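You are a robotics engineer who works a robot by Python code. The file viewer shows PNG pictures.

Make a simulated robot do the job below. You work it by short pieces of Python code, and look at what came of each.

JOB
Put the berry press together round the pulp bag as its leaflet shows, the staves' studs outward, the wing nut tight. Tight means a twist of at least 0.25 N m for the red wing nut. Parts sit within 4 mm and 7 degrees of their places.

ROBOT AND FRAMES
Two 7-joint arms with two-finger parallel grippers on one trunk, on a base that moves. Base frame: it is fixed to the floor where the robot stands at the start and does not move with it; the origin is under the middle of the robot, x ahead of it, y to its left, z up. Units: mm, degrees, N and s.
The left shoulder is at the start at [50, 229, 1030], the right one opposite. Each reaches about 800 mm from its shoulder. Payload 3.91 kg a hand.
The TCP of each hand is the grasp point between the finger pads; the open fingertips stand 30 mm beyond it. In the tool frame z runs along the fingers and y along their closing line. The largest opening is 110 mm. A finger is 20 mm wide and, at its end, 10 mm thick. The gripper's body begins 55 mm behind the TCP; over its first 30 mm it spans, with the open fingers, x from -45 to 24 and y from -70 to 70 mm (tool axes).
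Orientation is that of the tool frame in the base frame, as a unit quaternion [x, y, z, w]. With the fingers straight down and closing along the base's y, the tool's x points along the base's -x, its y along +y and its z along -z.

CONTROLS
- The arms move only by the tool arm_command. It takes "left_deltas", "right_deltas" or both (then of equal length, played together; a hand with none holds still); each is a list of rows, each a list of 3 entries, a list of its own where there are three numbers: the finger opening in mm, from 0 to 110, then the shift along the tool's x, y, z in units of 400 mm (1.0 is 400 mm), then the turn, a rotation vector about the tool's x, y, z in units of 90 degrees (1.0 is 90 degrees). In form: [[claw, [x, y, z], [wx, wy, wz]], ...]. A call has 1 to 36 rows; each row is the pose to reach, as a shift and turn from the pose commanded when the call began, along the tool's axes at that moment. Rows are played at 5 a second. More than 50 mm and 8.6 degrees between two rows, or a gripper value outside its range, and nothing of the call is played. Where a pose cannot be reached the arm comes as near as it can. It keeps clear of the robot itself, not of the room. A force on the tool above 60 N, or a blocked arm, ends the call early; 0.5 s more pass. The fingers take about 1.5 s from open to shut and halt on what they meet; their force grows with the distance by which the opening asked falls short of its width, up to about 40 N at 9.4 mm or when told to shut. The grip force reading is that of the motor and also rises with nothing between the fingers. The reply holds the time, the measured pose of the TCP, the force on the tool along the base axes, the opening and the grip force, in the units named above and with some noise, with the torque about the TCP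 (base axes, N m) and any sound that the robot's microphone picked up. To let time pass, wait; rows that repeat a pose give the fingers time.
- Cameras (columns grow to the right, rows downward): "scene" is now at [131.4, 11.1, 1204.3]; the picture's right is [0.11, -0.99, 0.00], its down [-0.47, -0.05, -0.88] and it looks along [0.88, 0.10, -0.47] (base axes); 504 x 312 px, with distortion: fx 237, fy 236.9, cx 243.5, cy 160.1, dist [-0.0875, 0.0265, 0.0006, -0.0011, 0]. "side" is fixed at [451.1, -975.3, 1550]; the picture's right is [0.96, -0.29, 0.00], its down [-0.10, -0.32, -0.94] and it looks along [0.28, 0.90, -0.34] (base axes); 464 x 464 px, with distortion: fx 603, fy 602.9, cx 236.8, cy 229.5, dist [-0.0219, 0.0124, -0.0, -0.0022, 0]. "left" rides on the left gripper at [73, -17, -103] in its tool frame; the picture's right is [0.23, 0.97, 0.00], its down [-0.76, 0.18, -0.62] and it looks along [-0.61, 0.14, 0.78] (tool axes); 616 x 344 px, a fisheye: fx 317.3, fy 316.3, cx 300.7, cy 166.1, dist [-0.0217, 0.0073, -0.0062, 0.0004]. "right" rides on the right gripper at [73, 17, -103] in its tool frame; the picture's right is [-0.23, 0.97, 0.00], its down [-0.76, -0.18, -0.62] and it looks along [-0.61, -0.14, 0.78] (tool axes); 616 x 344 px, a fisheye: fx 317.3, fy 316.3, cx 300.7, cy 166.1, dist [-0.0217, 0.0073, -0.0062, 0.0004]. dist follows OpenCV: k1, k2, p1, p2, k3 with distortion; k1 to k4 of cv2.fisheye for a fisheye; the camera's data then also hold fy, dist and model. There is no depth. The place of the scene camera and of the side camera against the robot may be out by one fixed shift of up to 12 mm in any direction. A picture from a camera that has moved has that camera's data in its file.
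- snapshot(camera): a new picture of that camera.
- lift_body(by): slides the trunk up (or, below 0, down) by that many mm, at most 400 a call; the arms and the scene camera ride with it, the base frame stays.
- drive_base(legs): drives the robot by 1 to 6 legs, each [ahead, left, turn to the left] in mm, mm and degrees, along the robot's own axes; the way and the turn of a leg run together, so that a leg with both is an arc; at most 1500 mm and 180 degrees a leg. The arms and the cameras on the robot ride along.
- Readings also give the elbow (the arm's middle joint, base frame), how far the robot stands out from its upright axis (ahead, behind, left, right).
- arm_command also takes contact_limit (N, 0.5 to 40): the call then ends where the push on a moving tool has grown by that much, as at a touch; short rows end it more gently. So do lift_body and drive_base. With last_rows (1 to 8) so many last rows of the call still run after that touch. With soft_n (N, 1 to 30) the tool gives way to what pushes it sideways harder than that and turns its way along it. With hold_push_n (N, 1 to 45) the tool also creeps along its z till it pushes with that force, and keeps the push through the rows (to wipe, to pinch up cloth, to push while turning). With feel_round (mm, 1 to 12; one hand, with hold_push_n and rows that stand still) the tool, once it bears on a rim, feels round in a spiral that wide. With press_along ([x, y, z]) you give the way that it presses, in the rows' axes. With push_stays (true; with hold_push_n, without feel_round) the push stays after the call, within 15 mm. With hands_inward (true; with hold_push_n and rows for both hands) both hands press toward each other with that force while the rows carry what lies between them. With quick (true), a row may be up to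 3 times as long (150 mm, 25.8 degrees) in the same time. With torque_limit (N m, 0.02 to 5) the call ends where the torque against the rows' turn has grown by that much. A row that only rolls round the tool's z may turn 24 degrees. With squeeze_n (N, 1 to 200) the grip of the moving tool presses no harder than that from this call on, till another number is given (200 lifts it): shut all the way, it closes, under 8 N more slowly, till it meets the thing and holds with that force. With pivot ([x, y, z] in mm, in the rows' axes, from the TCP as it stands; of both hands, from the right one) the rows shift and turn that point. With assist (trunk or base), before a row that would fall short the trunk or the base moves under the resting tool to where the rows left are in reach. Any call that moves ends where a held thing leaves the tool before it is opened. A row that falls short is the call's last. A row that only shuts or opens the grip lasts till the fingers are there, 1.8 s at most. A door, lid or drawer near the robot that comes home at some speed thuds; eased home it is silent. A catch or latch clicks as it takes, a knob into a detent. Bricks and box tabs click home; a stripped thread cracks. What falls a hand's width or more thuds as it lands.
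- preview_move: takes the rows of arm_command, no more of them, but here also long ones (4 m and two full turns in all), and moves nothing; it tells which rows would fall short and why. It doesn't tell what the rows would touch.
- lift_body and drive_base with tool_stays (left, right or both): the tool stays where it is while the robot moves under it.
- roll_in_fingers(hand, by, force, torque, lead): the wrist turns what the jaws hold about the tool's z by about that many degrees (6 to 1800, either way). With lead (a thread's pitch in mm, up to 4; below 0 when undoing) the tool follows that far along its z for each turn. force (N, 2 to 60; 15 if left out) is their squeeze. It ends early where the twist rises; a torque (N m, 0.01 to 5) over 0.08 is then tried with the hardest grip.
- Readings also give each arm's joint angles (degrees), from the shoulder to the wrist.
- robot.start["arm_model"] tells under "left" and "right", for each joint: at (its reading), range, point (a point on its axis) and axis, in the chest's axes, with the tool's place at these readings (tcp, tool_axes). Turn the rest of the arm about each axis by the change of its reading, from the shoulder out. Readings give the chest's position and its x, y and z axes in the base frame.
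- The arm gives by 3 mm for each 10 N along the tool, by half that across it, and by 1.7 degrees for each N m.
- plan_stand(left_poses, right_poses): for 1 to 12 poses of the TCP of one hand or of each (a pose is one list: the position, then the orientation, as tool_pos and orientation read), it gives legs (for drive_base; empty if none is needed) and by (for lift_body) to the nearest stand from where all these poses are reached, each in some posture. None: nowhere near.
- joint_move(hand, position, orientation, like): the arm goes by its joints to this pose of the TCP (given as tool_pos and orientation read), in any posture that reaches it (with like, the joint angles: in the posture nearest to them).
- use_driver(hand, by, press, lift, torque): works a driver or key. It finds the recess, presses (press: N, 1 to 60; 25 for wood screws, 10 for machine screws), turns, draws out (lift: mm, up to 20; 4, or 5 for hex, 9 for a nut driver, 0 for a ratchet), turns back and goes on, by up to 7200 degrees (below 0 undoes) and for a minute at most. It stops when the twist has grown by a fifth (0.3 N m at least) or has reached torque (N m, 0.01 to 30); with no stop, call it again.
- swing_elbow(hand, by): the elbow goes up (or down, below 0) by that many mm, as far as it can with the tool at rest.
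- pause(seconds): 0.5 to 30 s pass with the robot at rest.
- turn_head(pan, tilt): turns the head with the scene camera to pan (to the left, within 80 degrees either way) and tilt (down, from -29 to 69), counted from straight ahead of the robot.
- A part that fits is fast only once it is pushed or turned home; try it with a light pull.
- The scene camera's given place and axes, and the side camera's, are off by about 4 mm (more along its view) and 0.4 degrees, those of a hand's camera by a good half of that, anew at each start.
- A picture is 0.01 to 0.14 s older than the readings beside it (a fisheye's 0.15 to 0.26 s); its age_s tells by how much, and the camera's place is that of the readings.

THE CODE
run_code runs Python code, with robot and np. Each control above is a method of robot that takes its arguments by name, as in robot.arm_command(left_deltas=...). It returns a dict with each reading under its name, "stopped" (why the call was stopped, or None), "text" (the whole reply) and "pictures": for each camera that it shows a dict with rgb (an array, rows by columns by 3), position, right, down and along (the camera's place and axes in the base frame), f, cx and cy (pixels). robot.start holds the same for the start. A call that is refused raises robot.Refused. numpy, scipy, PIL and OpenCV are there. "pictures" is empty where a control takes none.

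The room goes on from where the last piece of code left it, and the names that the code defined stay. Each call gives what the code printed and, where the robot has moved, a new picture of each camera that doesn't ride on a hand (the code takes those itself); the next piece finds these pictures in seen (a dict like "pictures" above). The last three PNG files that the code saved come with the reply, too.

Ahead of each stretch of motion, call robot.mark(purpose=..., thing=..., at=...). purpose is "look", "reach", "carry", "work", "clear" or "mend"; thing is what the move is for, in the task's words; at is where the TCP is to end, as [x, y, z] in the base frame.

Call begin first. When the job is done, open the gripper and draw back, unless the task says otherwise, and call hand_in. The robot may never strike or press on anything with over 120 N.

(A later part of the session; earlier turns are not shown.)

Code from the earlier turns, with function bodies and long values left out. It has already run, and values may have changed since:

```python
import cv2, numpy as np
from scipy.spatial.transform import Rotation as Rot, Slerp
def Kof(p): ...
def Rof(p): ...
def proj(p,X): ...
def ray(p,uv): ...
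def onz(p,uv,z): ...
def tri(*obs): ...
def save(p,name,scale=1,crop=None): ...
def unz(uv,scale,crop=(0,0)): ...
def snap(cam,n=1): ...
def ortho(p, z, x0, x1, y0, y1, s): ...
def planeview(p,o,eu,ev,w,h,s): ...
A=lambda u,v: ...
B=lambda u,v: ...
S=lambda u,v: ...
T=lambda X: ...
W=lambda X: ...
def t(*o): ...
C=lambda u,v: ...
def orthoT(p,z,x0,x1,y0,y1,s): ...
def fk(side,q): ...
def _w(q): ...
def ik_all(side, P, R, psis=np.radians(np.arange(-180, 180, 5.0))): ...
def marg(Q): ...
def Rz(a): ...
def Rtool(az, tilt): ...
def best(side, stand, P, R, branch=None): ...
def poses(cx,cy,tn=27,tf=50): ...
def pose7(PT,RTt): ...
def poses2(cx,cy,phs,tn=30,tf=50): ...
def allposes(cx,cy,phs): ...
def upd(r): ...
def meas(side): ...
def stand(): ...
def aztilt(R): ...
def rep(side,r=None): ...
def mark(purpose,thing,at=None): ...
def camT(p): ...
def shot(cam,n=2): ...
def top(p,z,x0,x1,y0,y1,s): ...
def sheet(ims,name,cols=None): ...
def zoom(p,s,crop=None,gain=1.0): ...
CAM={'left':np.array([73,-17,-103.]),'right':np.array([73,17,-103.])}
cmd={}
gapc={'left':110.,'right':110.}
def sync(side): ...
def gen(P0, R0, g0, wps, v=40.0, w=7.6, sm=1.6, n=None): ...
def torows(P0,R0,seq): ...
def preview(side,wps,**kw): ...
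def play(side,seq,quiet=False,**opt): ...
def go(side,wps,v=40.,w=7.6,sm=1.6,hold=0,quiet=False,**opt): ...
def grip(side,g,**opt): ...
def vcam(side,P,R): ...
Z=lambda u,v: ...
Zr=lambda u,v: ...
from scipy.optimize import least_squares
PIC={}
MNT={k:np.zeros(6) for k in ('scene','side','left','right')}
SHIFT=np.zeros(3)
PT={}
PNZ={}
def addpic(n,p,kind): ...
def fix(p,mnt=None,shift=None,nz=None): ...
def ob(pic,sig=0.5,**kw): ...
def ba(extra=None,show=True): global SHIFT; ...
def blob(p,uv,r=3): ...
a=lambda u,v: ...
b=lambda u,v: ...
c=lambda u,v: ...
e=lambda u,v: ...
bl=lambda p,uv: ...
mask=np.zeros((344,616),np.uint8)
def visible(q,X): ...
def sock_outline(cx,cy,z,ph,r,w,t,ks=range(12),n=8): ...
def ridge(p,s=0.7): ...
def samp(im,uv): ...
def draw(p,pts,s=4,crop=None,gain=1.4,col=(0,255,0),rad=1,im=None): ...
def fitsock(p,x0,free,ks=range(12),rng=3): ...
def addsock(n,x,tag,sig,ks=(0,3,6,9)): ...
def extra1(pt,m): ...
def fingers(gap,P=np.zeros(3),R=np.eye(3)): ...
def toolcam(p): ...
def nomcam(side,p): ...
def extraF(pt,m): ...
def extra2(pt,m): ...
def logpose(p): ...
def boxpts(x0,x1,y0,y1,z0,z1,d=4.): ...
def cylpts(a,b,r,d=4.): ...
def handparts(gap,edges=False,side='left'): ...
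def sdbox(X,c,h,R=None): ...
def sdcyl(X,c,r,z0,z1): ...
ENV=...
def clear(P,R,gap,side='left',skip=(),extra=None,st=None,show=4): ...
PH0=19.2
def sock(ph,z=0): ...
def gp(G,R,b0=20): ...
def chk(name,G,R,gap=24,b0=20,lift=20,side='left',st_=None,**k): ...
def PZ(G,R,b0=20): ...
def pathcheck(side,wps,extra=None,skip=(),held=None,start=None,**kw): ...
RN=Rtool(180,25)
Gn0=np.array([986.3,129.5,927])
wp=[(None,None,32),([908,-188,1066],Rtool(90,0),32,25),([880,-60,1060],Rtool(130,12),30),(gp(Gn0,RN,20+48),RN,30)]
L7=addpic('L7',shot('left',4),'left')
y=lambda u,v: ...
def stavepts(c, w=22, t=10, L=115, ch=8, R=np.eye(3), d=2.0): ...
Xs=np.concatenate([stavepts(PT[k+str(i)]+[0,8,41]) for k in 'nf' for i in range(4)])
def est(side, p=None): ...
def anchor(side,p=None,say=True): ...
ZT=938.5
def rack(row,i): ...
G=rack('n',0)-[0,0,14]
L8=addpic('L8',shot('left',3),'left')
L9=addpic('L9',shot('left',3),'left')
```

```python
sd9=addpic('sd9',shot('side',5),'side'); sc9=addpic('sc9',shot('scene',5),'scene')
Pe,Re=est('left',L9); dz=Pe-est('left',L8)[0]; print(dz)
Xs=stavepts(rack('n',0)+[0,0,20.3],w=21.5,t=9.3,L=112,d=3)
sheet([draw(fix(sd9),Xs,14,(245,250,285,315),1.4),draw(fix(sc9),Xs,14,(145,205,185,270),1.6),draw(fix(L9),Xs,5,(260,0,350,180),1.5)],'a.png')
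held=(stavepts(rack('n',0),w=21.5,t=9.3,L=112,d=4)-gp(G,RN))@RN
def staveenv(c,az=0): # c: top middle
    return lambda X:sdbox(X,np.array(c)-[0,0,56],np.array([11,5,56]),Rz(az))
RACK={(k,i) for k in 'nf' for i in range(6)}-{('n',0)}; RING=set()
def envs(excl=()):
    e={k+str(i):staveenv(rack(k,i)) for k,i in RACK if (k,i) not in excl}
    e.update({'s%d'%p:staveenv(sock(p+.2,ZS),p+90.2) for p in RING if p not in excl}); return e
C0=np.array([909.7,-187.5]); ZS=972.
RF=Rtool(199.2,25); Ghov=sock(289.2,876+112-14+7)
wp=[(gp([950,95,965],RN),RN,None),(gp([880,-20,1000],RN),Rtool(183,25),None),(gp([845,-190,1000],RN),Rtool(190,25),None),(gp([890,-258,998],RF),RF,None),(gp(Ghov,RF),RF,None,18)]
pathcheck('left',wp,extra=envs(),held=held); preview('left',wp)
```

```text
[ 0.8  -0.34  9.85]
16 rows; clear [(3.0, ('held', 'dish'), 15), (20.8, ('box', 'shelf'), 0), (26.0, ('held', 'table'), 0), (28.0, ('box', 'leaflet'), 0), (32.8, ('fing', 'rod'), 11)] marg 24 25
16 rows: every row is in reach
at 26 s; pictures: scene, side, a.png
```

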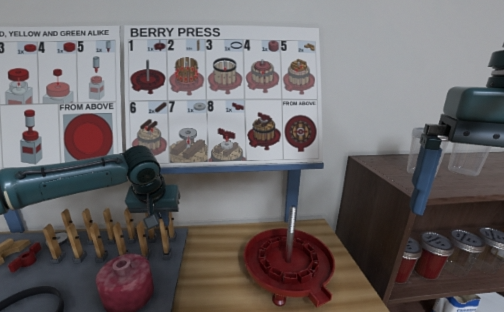

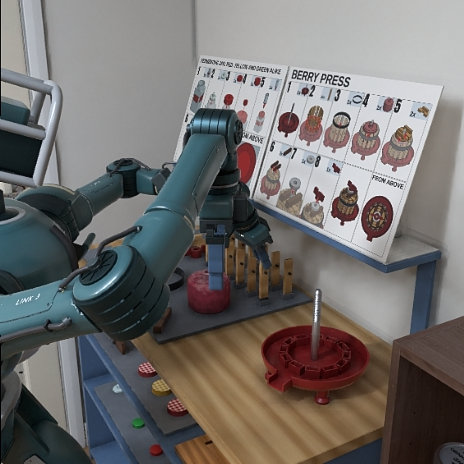

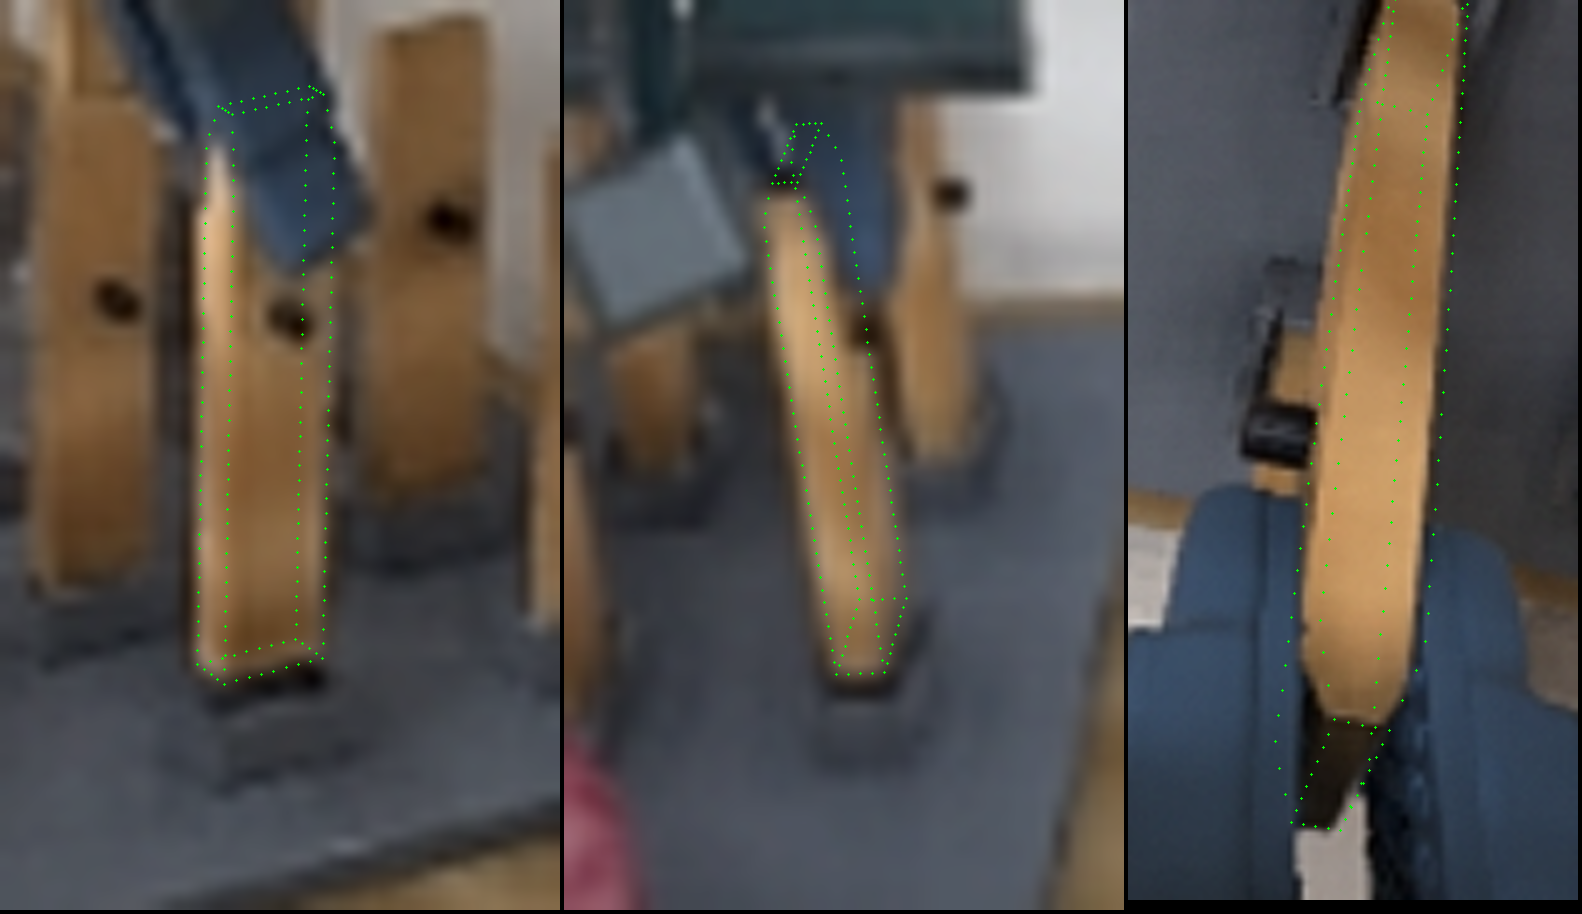

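```python
anchor('left',L9)
r=go('left',wp)
La=addpic('La',shot('left',3),'left'); logpose(La)
sda=addpic('sda',shot('side',4),'side'); sca=addpic('sca',shot('scene',4),'scene')
def inspect(name,held,x=None,hand=True):
    L=addpic('L'+name,shot('left',3),'left'); sd=addpic('sd'+name,shot('side',3),'side'); sc=addpic('sc'+name,shot('scene',3),'scene')
    P,R=est('left',L); X=held@R.T+P; S_=sock_outline(C0[0],C0[1],876,PH0,65,26.6,15.1,n=3)
    ims=[]
    for p,s,h in ((sd,12,(26,36)),(sc,12,(26,36))):
        q=fix(p); uv=proj(q,X[X[:,2]<X[:,2].min()+1].mean(0)+[0,0,35])[0].round().astype(int); cr=(uv[0]-h[0],uv[1]-h[1],uv[0]+h[0],uv[1]+h[1])
        im=draw(q,X,s,cr,1.5); ims.append(draw(q,S_,s,cr,col=(0,200,255),im=im))
    sheet(ims,'b.png')
    q=fix(L); im=draw(q,X,5,(170,0,480,200),1.6); sheet([draw(q,S_,5,(170,0,480,200),col=(0,200,255),im=im)],'a.png')
    return L,sd,sc
La,sda,sca=inspect('a',held)
xs,cc=fitsock(fix(La),[C0[0],C0[1],876,PH0,64.9,26.6,15.1],[0,1,3]); print(xs,cc)
```

```text
anchor [ 1.1 -0.9  0.6] [ 0.19 -0.13 -0.03]
left t 29.4 P [ 921.6 -253.2 1001.7] az,tilt,roll (199.0, 25.0, -0.5) F [-0.  -0.1  0.3] M [-0.04 -0.03 -0.03] gap 8.7 gf 40.0 q [ 100    2 -101   47   80  -90   93] elb [ 744.    3. 1175.] cz 1121.2 stop None
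    ["left joints allow a turn about the tool's z of: [260.0, -80.0]"]
    err [-1.5 -1.6  2.6] [-0.51 -0.12 -0.24] rows 16
read-cmd [-1.5 -1.6  2.6] cam-cmd [-2.4 -1.6  2.3]
[ 910.76 -185.88  876.     19.1    64.9    26.6    15.1 ] 0.044493799636840865
at 29 s; pictures: scene, side, b.png, a.png
```

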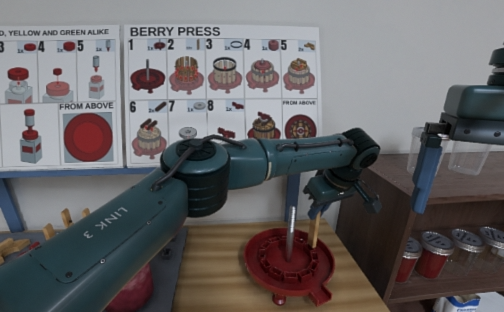

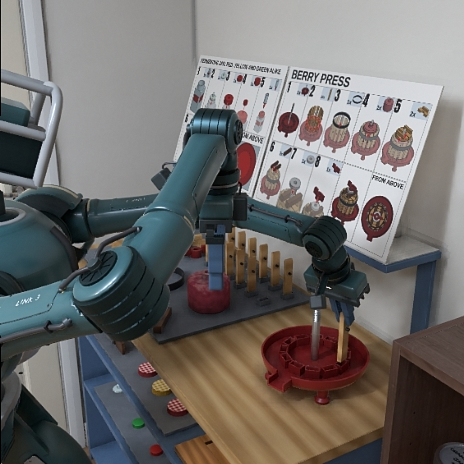

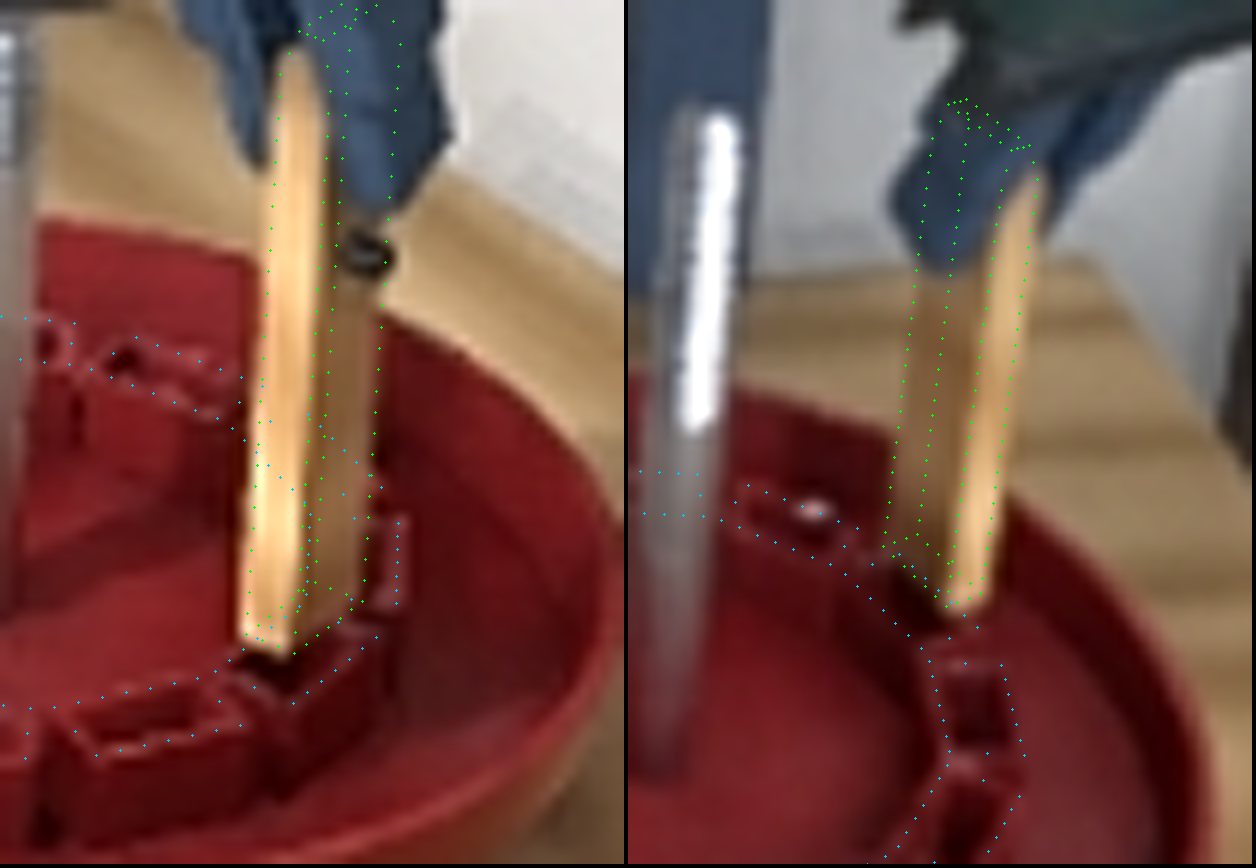

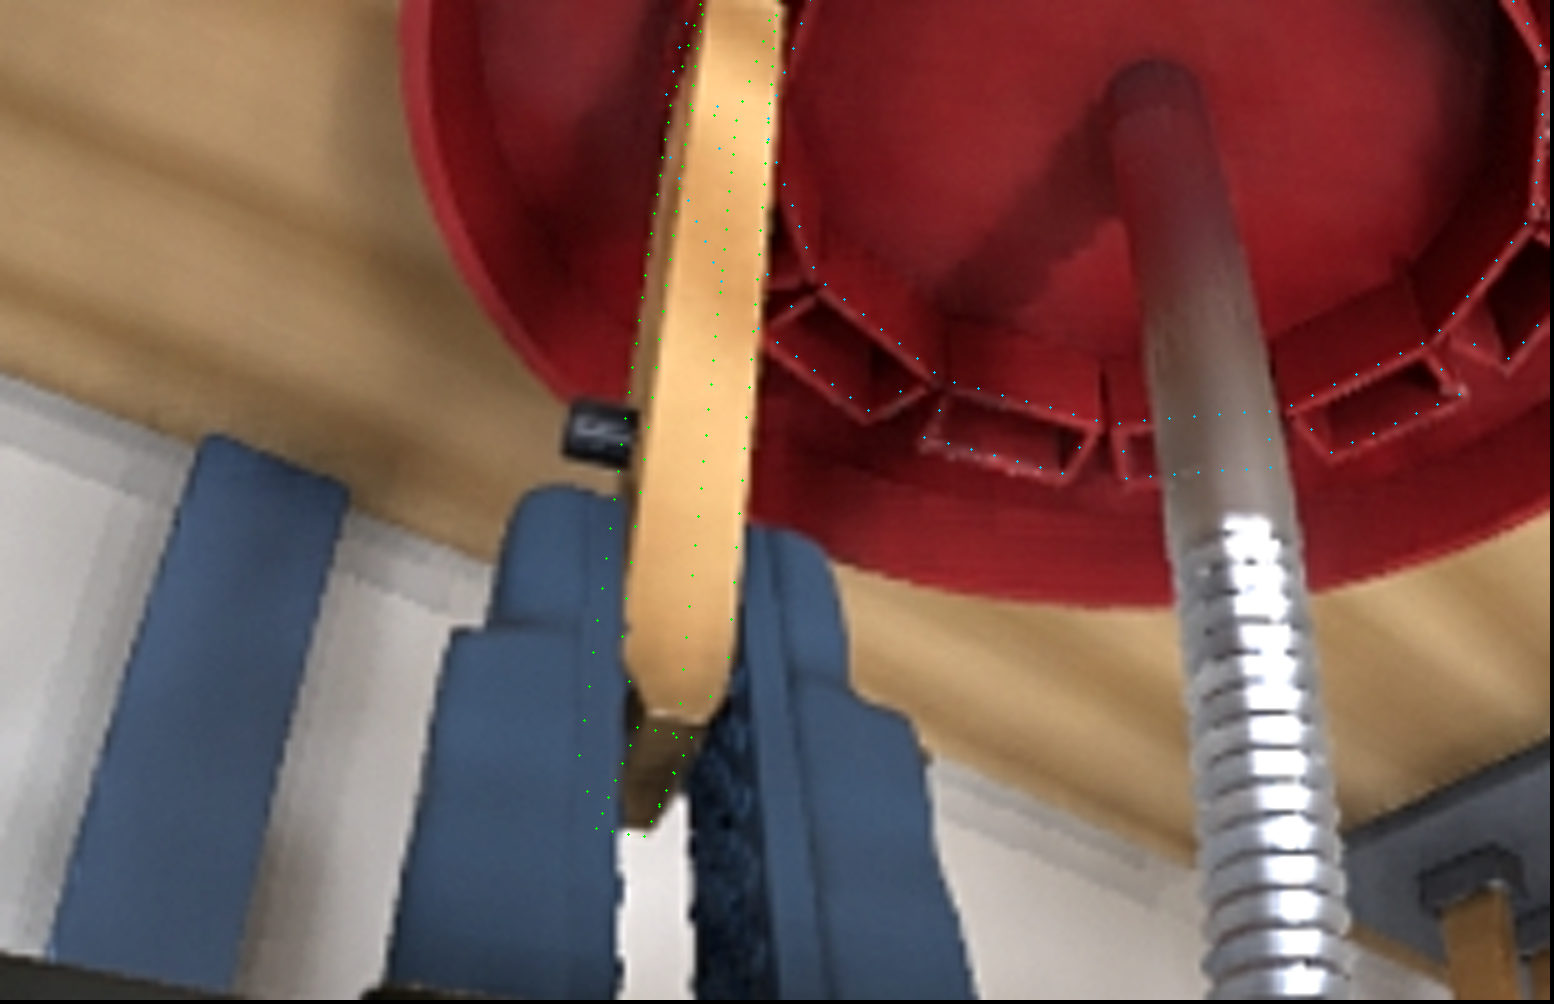

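```python
x0=[C0[0],C0[1],876,PH0,64.9,26.6,15.1]
for n in ('L3','L4','L5','L6','La','sca','sda','sc3','sd3'):
    xs,cc=fitsock(fix(PIC[n]),x0,[0,1,2,3] if n[0]=='L' else [0,1]); print(n,xs[:4],round(cc,3))
# stave in the camera frame, from the grip picture at the rack
q8=fix(L8); 
def studs_fit(p,items,r=5):
    q=fix(p); obs=[]
    for k,i in items:
        X=PT[k+str(i)]; uv=proj(q,X)[0]
        if 8<uv[0]<606 and 8<uv[1]<335 and mask[int(uv[1]),int(uv[0])]==0: obs.append((X,blob(p,blob(p,uv,r),r)))
    X=np.array([o[0] for o in obs]); U=np.array([o[1] for o in obs])
    s=least_squares(lambda d:np.r_[(proj(q,X-d)-U).ravel()/0.7,d/2.5],np.zeros(3),loss='soft_l1'); return s.x,np.linalg.norm(proj(q,X-s.x)-U,axis=1).round(1)
for n in ('L7','L8','L9'): print(n,studs_fit(PIC[n],[(k,i) for k in 'nf' for i in range(1,6)]))
for n in ('L8','L9','La'): print(n,blob(PIC[n],(290,86),8))
print(blob(sda,unz((367,257),12,(proj(fix(sda),(held@est('left',La)[1].T+est('left',La)[0])[held@est('left',La)[1].T[:,2]<(held@est('left',La)[1].T[:,2]).min()+1].mean(0)+[0,0,35])[0].round()-[26,36])),3))
stud_t=(PT['n0']-gp(G,RN))@RN; P,R=est('left',La); print(proj(fix(sda),R@stud_t+P), proj(fix(sda),cmd['left'][1]@stud_t+cmd['left'][0]))
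```

```text
L3 [ 909.61 -187.05  876.22   19.14] 0.068
L4 [ 910.19 -186.56  877.65   19.43] 0.062
L5 [ 910.15 -186.63  877.71   19.34] 0.062
L6 [ 910.29 -186.7   877.66   19.28] 0.062
La [ 909.81 -187.73  878.11   19.09] 0.049
sca [ 908.59 -187.35  876.     19.2 ] 0.059
sda [ 909.08 -187.38  876.     19.2 ] 0.059
sc3 [ 909.37 -187.11  876.     19.2 ] 0.055
sd3 [ 909.23 -187.3   876.     19.2 ] 0.073
L7 (array([-0.34, -0.47,  0.28]), array([1.4, 0.7, 0.1, 0.2, 0.1, 5. , 0.1, 0.2, 0.5]))
L8 (array([-0.8 , -2.65,  0.36]), array([0.1, 2.3, 1.5, 0.4, 0.2, 1. , 1. , 0.2, 2.5]))
L9 (array([-1.7 , -1.18, -0.3 ]), array([0.7, 2.1, 0.4, 0.2, 0.3, 0.4, 0.3, 0.1, 0.2]))
L8 [290.39  87.13]
L9 [290.3   87.02]
La [290.66  87.82]
[347.21 328.8 ]
[[347.63 327.94]] [[347.4  328.26]]
at 29 s; pictures: none, as the robot has not moved
```

```python
cmd['left']=(cmd['left'][0]+[-1.5,-1.0,0.2],meas('left')[1])
def footz(zb,ph,R,dg=14,b0=20): return gp(sock(ph,zb+112-dg),R,b0)
r=go('left',[(footz(879,289.2,RF),RF,None,5),(footz(855,289.2,RF),RF,None,5)],sm=0.8,contact_limit=7)
P,R=est('left'); print('foot',(held@R.T+P)[:,2].min(), P)
Lb,sdb,scb=inspect('b',held)
```

```text
left t 31.1 P [ 923.8 -249.7  971.9] az,tilt,roll (199.6, 25.2, 0.1) F [1.4 0.3 2.2] M [-0.01 -0.12  0.01] gap 8.7 gf 40.6 q [  97    2 -102   47   78  -88   94] elb [ 743.    5. 1157.] cz 1121.2 stop None
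    ["left joints allow a turn about the tool's z of: [260.0, -80.0]"]
    err [0.7 1.9 0.8] [ 0.17 -0.13  0.41] rows 7
foot 856.1013483041974 [ 924.02 -250.3   972.24]
at 31 s; pictures: scene, side, b.png, a.png
```

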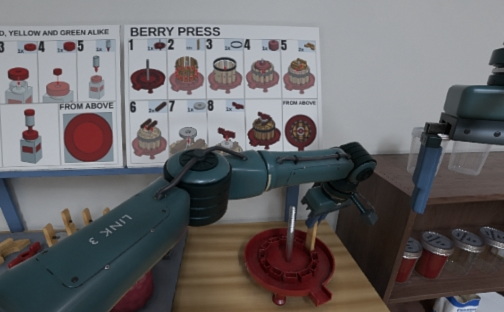

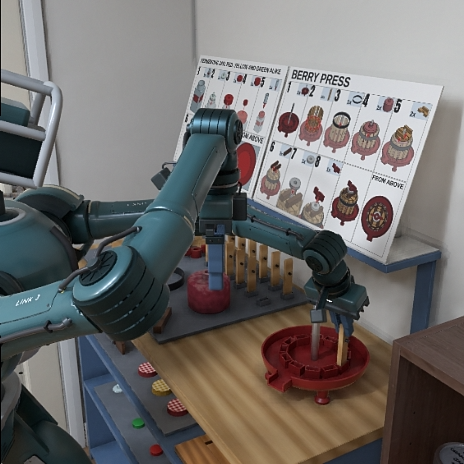

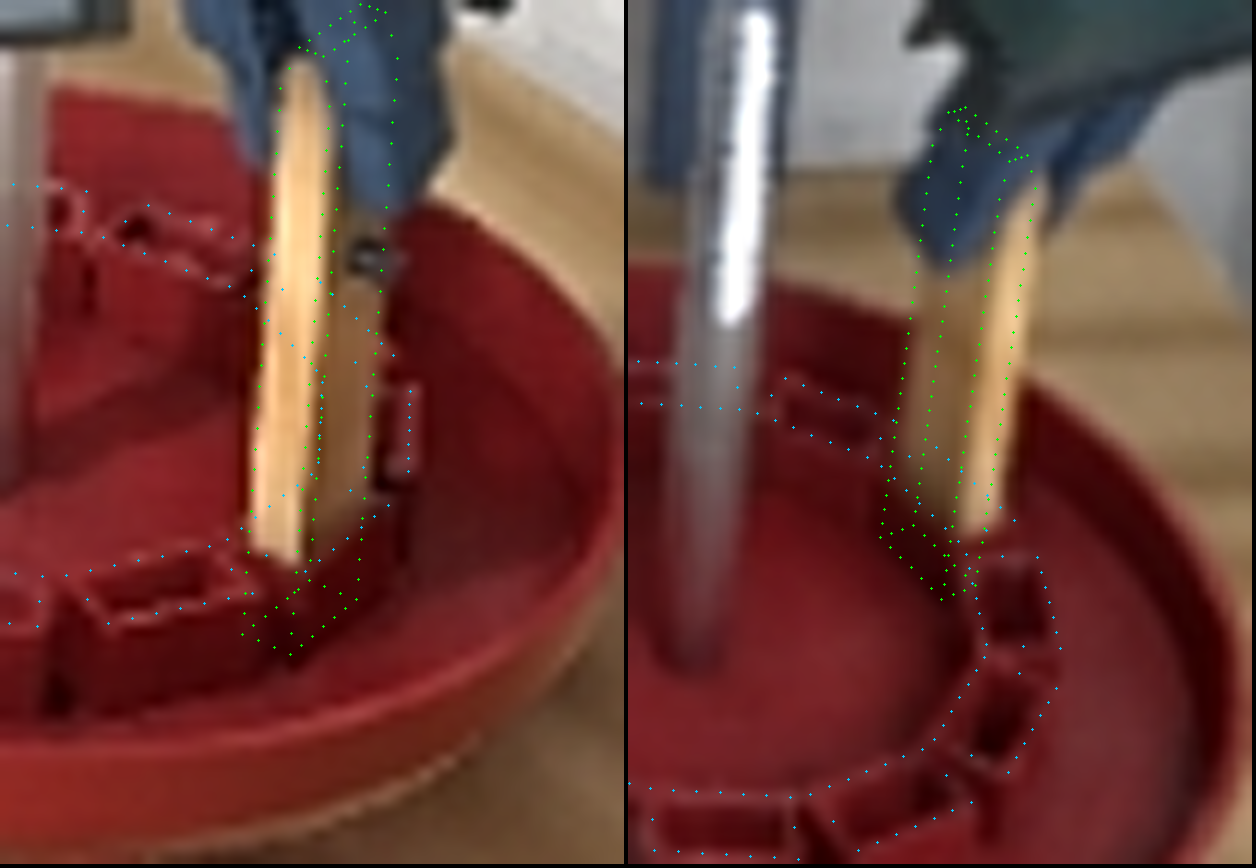

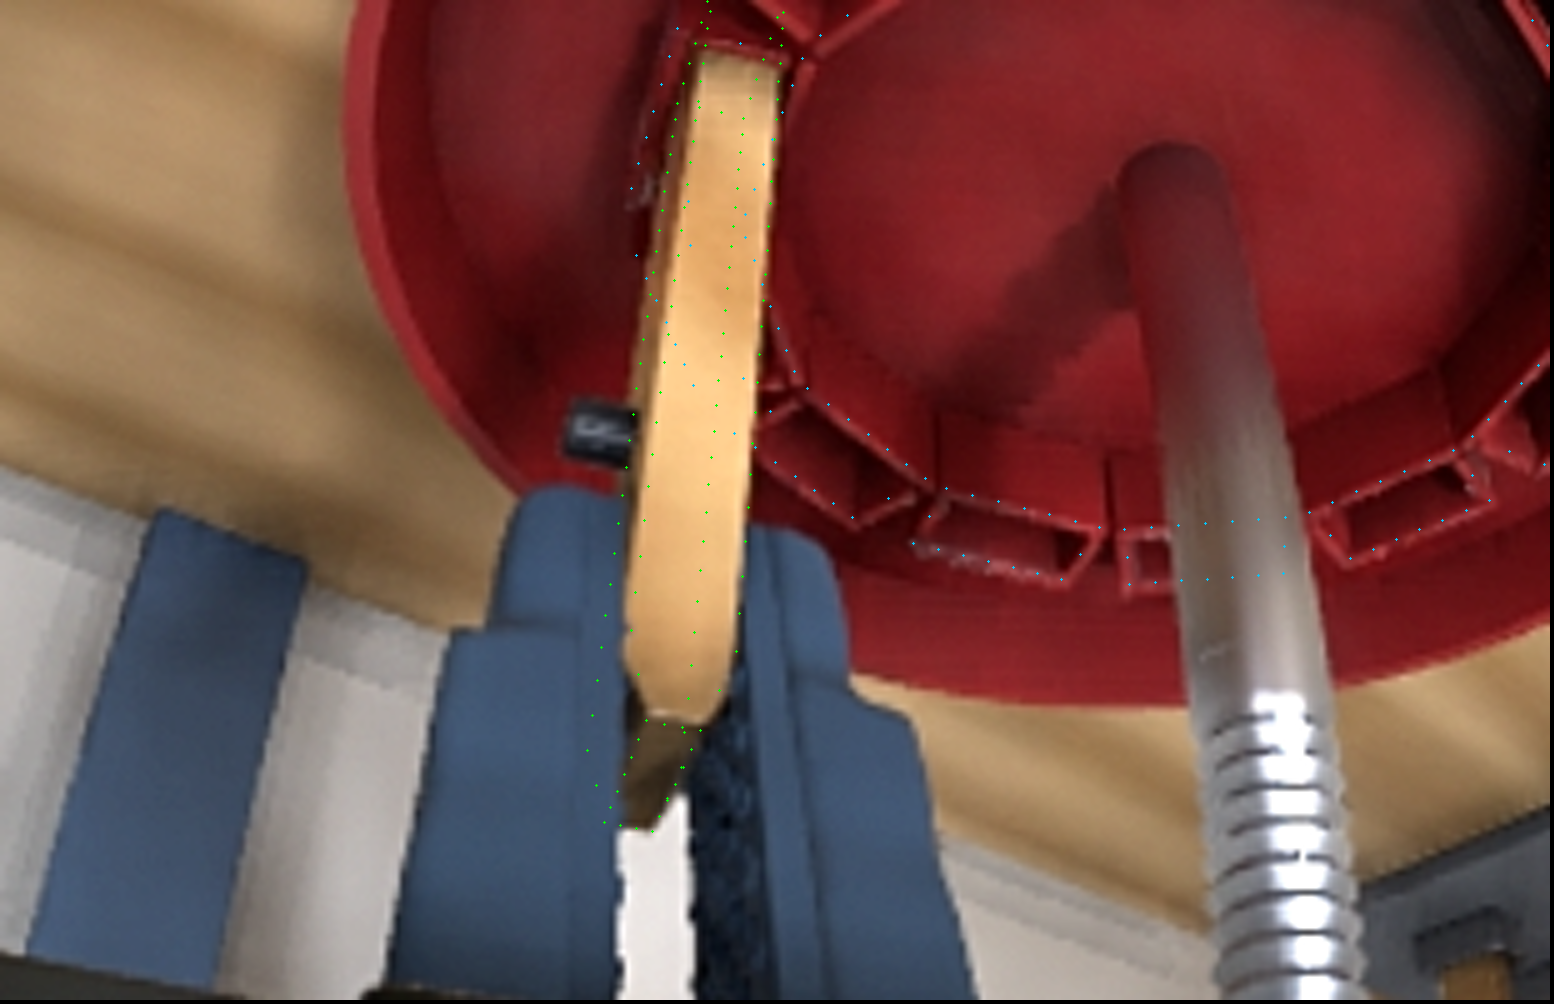

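```python
r=go('left',[(cmd['left'][0]-[0,0,4],None,None,2)],sm=0.5,contact_limit=4)
P,R=est('left'); print('foot',(held@R.T+P)[:,2].min(), P)
Lc=addpic('Lc',shot('left',3),'left'); print(fitsock(fix(Lc),x0,[0,1,2,3]), fitsock(fix(Lb),x0,[0,1,2,3]))
```

```text
left t 32.3 P [ 923.9 -249.7  971.9] az,tilt,roll (199.6, 25.2, 0.0) F [0.1 0.6 0.9] M [ 0.03 -0.02 -0.03] gap 8.7 gf 40.0 q [  97    2 -102   47   78  -88   94] elb [ 742.    5. 1158.] cz 1121.1 stop stopped in row 3 (left hand): the force on the tool changed by as much as was asked; the commanded pose now lies on the row's line, as far along as the tool got
    ["left joints allow a turn about the tool's z of: [260.0, -80.0]", "stopped in row 3 (left hand): the force on the tool changed by as much as was asked; the commanded pose now lies on the row's line, as far along as the tool got"]
foot 856.1648680264481 [ 924.16 -250.31  972.3 ]
(array([ 910.54, -186.51,  876.31,   19.08,   64.9 ,   26.6 ,   15.1 ]), np.float64(0.05530769741327994)) (array([ 910.75, -186.46,  875.95,   19.25,   64.9 ,   26.6 ,   15.1 ]), np.float64(0.05548815674382953))
at 32 s; pictures: scene, side
```

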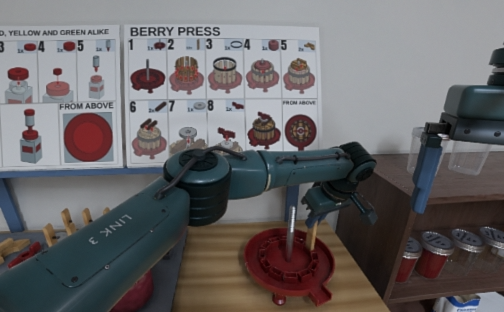

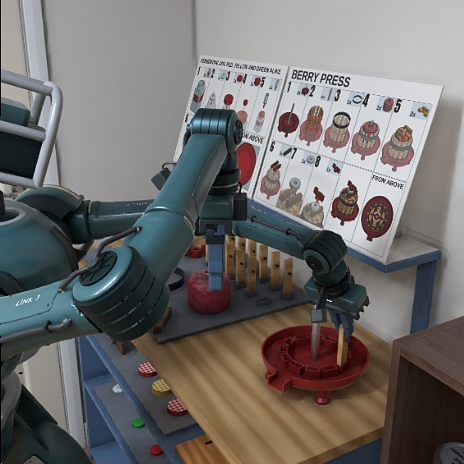

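```python
ZS=968.; C0=np.array([909.7,-187.3]); PH0=19.2
def rodsd(X):
    r=np.hypot(X[:,0]-C0[0],X[:,1]-C0[1]); a=sdcyl(X,C0,8,856,1010); b=sdcyl(X,C0,5.5,856,1017); return np.minimum(np.minimum(a,b),sdcyl(X,C0,6.8,856,1014))
ENV['rod']=rodsd
def Wpose(ph,tl,dg,b0,ecc,lift=0):
    a=np.radians(ph); R=Rtool(ph+180,tl); return gp(sock(ph,ZS-dg+lift)+ecc*np.array([np.cos(a),np.sin(a),0]),R,b0),R
for tl in (20,22,24,26):
  for dg,b0,ecc in ((9,22,0),(7,23,0),(9,22,2)):
    a=clear(*Wpose(19.2,tl,dg,b0,ecc),30,show=1); b=clear(*Wpose(19.2,tl,dg,b0,ecc,24),22,show=1); c=clear(*Wpose(349.2,tl,dg,b0,ecc,24),22,show=1)
    print(tl,dg,b0,ecc,a,b,c)
P,R=est('left',Lc); H=np.concatenate(list(handparts(9,True).values()))@R.T+P
sheet([draw(fix(sdb),H,12,(300,235,385,335),1.6),zoom(sdb,12,(315,235,385,335),1.6)],'a.png')
```

```text
20 9 22 0 [(9.6, 'box', 'shelf')] [(1.8, 'box', 'shelf')] [(1.4, 'box', 'shelf')]
20 7 23 0 [(9.1, 'box', 'shelf')] [(1.9, 'box', 'shelf')] [(1.4, 'box', 'shelf')]
20 9 22 2 [(7.9, 'box', 'shelf')] [(0.9, 'box', 'shelf')] [(0.4, 'box', 'shelf')]
22 9 22 0 [(9.5, 'body', 'rod')] [(4.6, 'box', 'shelf')] [(4.2, 'box', 'shelf')]
22 7 23 0 [(10.9, 'body', 'rod')] [(4.9, 'box', 'shelf')] [(4.5, 'box', 'shelf')]
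22 9 22 2 [(11.2, 'box', 'shelf')] [(2.7, 'box', 'shelf')] [(2.2, 'box', 'shelf')]
24 9 22 0 [(6.8, 'body', 'rod')] [(7.5, 'box', 'shelf')] [(7.3, 'box', 'shelf')]
24 7 23 0 [(8.0, 'body', 'rod')] [(7.9, 'box', 'shelf')] [(7.7, 'box', 'shelf')]
24 9 22 2 [(8.7, 'body', 'rod')] [(5.6, 'box', 'shelf')] [(5.3, 'box', 'shelf')]
26 9 22 0 [(4.2, 'body', 'rod')] [(10.5, 'box', 'shelf')] [(10.4, 'box', 'shelf')]
26 7 23 0 [(5.2, 'body', 'rod')] [(10.9, 'box', 'shelf')] [(10.8, 'box', 'shelf')]
26 9 22 2 [(6.1, 'body', 'rod')] [(8.6, 'box', 'shelf')] [(8.4, 'box', 'shelf')]
at 32 s; pictures: a.png
```

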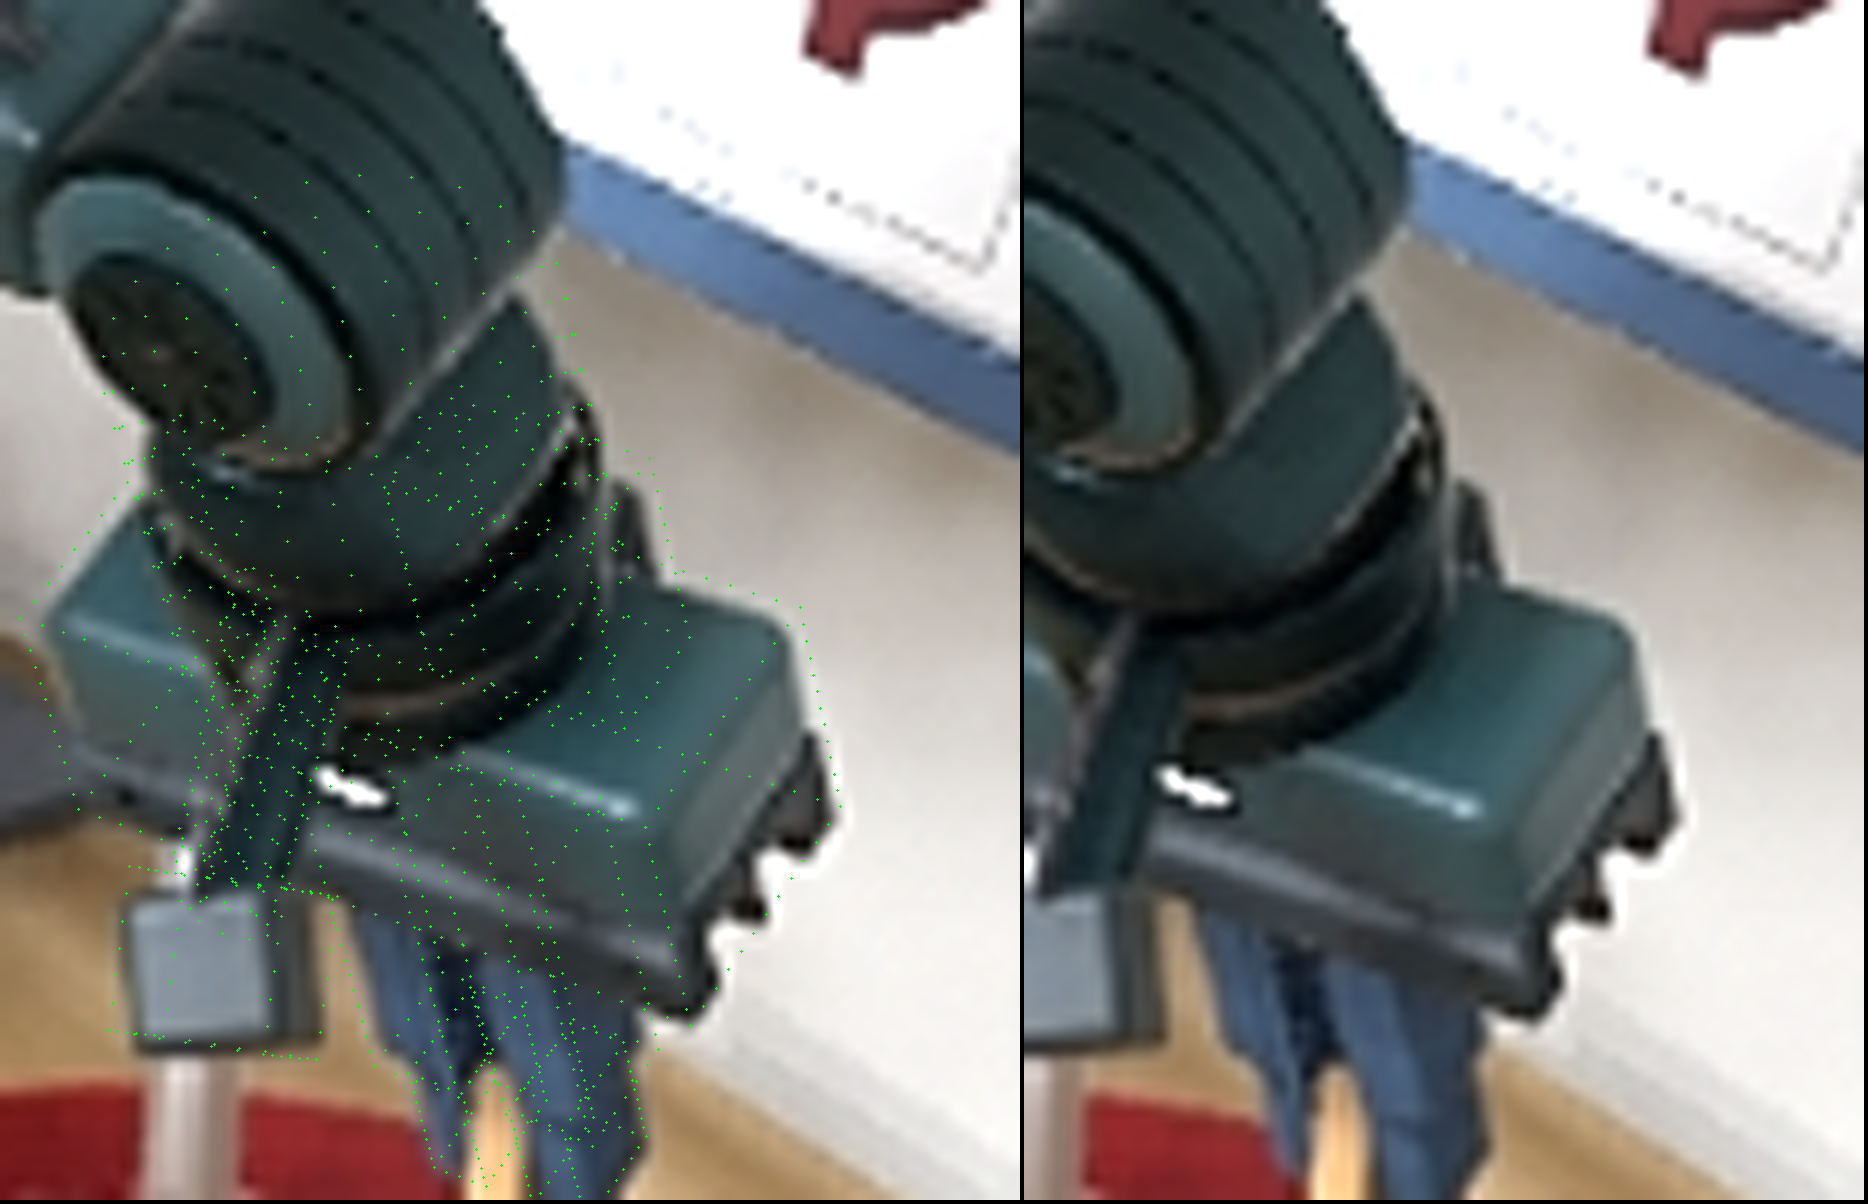

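```python
def locate(p,say=True):
    xs,cc=fitsock(fix(p),[C0[0],C0[1],876,PH0,64.9,26.6,15.1],[0,1,2]); d=np.array([C0[0],C0[1],876])-xs[:3]
    R=p['tool'][1]; P=p['position']-R@CAM['left']+d
    if say: print('   ring shift',d.round(1),'score',round(cc,3),'true-cmd',(P-cmd['left'][0]).round(1))
    return P,R,cc
P,R,cc=locate(Lc); cmd['left']=((P+est('left',Lc)[0])/2,R); gapc['left']=9
PW,RW=Wpose(289.2,24,9,22,0)
Gs=sock(289.2,ZS-9+7)
wp=[(cmd['left'][0]+[0,0,2],None,30)]+[(gp(Gs,Rtool(a,24),22),Rtool(a,24),36) for a in (185,160,135,115)]+[(PW,RW,34,4)]
pathcheck('left',wp,extra={'st':staveenv(sock(289.2,ZS),19.2)}); preview('left',wp)
mark('reach','the first stave, by its edges',PW)
r=go('left',wp,sm=1.0)
heldW=(stavepts(sock(289.2,ZS),w=21.5,t=9.3,L=112,d=4,R=Rz(19.2))-PW)@RW
Ld,sdd,scd=inspect('d',heldW); locate(Ld)
```

```text
ring shift [-0.9 -0.8 -0.3] score 0.055 true-cmd [-0.4 -2.1  0.5]
17 rows; clear [(1.2, ('fing', 'st'), 0), (6.8, ('body', 'rod'), 16), (10.2, ('fing', 'rod'), 8), (17.0, ('body', 'shelf'), 16), (20.6, ('body', 'leaflet'), 16)] marg 25 46
17 rows: every row is in reach
left t 36.2 P [ 928.1 -239.3  979.7] az,tilt,roll (109.3, 23.7, 0.1) F [-0.8  0.3  0.5] M [ 0.02 -0.03  0.  ] gap 34.2 gf 0.2 q [ 94  23 -90  64  92 -69   0] elb [ 787.  108. 1138.] cz 1119.6 stop None
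    ["left joints allow a turn about the tool's z of: [170.0, -170.0]"]
    err [-0.   0.9  0.6] [ 0.37 -0.01  0.14] rows 16
   ring shift [-0.  -0.4 -2.5] score 0.018 true-cmd [-0.7  0.  -1.2]
at 36 s; pictures: scene, side, b.png, a.png
```

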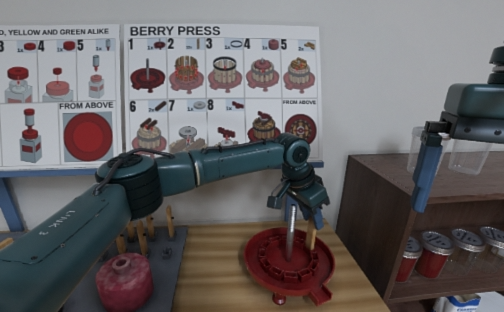

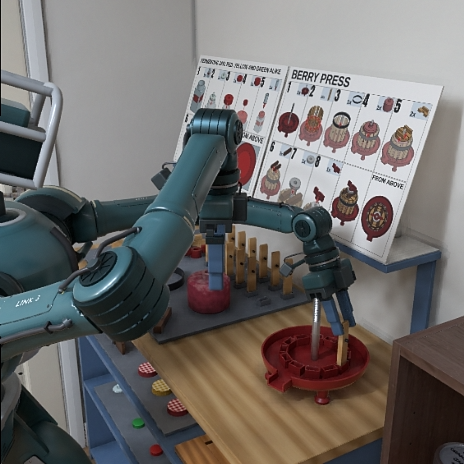

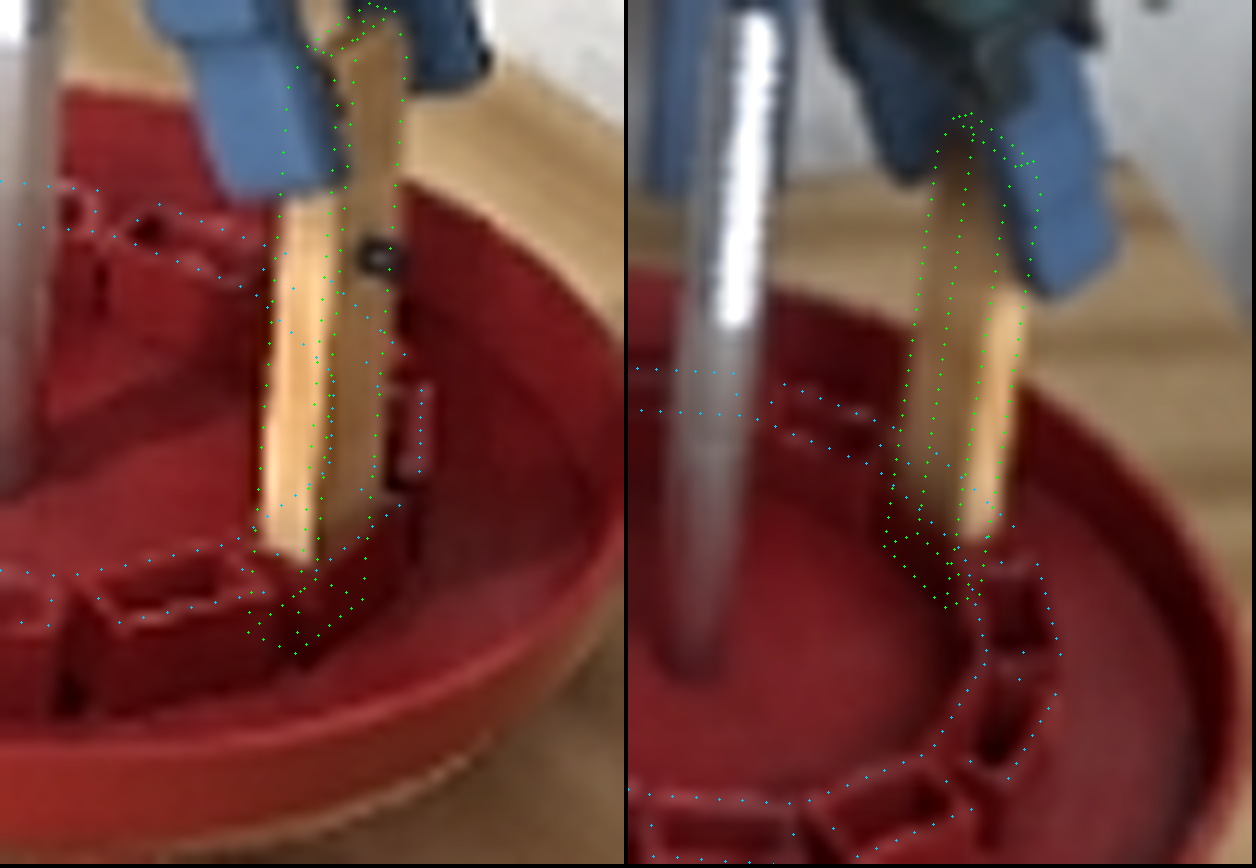

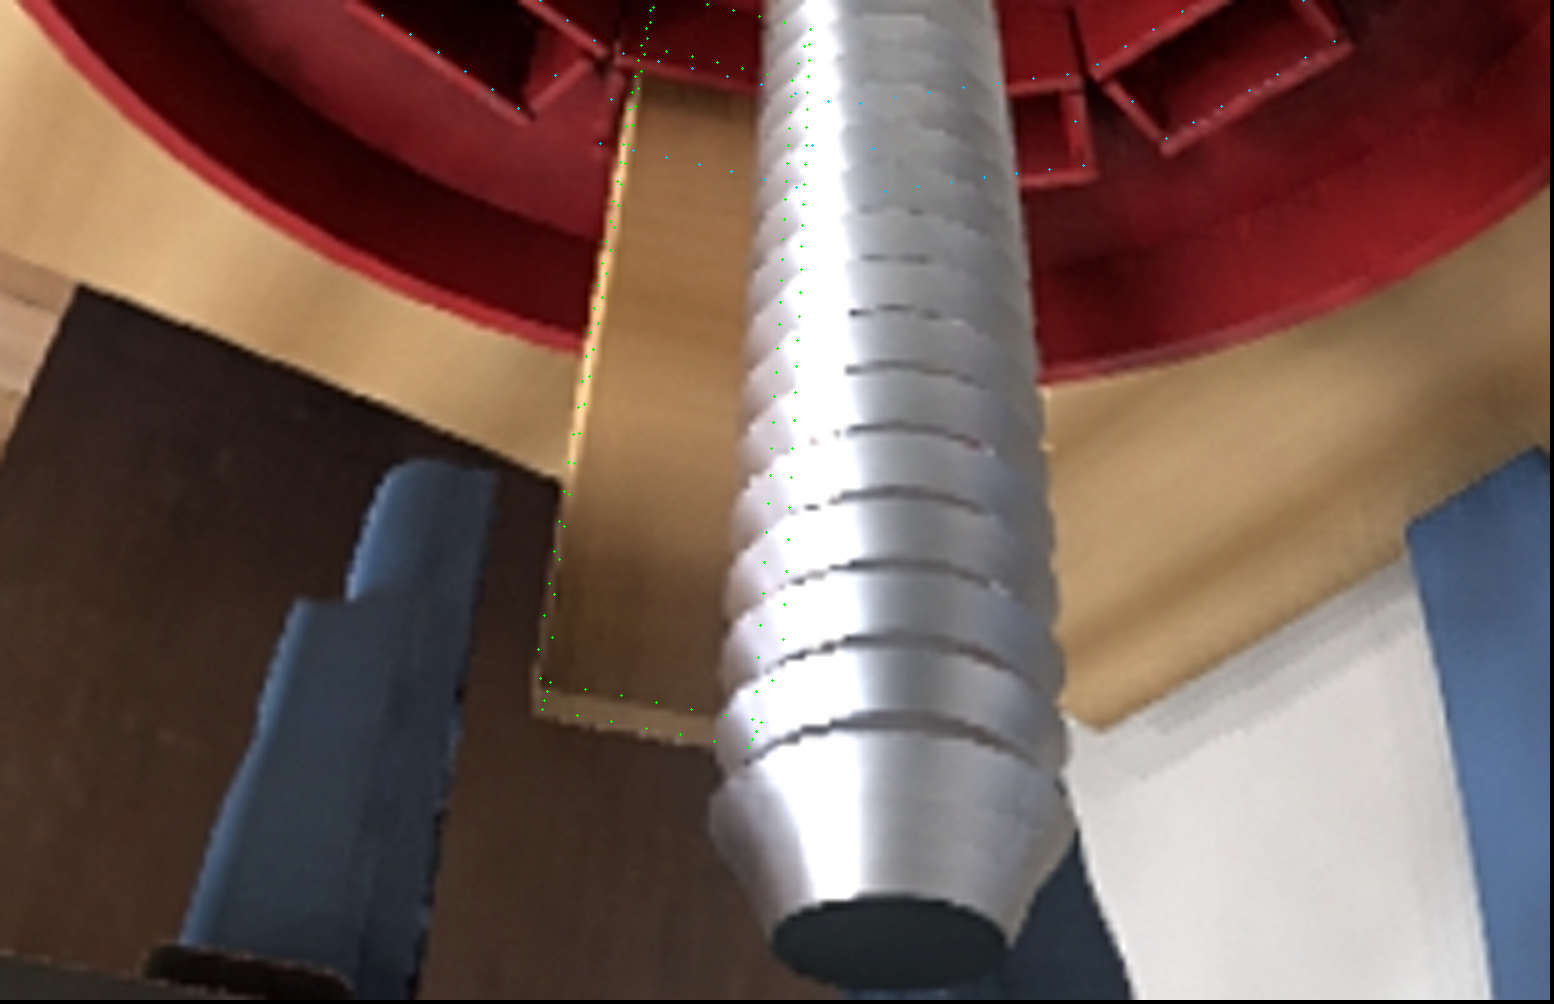

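```python
r=grip('left',0)
Le=addpic('Le',shot('left',3),'left'); locate(Le)
mark('carry','the first stave',Wpose(19.2,24,9,22,0)[0])
r=go('left',[(cmd['left'][0]+[0,0,24.5],None,None)],v=8,sm=0.8,contact_limit=10)
Lf=addpic('Lf',shot('left',3),'left'); locate(Lf)
sheet([zoom(Le,3,(170,0,480,230),1.4),zoom(Lf,3,(170,0,480,230),1.4)],'a.png')
wp=[(*Wpose(a,tl,9,22,0,lf),None) for a,tl,lf in ((304,26,26),(319,28,27),(334,28,27),(349,28,27),(364,27,26),(379.2,24,24.5))]
pathcheck('left',wp,held=heldW); preview('left',wp)
sheet([zoom(shot('side',3),10,(310,300,380,385),1.5),zoom(shot('scene',3),10,(270,200,340,285),1.6)],'b.png')
```

```text
left t 37.0 P [ 928.1 -239.2  979.7] az,tilt,roll (109.3, 23.8, 0.1) F [-0.9 -0.2 -0.7] M [0.04 0.02 0.02] gap 20.7 gf 40.0 q [ 94  23 -90  64  92 -69   0] elb [ 787.  108. 1138.] cz 1119.6 stop None
    ["left joints allow a turn about the tool's z of: [170.0, -170.0]"]
   ring shift [ 0.3 -0.8 -3.1] score 0.019 true-cmd [-0.4 -0.4 -1.5]
left t 38.5 P [ 929.6 -238.7 1005. ] az,tilt,roll (109.3, 23.8, 0.1) F [-0.1 -1.3  0.4] M [0.01 0.03 0.02] gap 20.7 gf 39.8 q [ 96  23 -89  63  93 -72   0] elb [ 786.  107. 1147.] cz 1119.6 stop None
    ["left joints allow a turn about the tool's z of: [170.0, -170.0]"]
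    err [1.4 1.6 1.4] [ 0.22 -0.02  0.13] rows 4
   ring shift [ 1.4  0.3 -4.9] score 0.006 true-cmd [ 0.4 -0.7 -1.3]
14 rows; clear [(0.5, ('held', 'dish'), 13), (7.5, ('box', 'shelf'), 13), (9.7, ('body', 'shelf'), 2), (13.2, ('box', 'leaflet'), 13), (14.2, ('body', 'leaflet'), 2)] marg 32 32
14 rows: every row is in reach
at 39 s; pictures: scene, side, a.png, b.png
```

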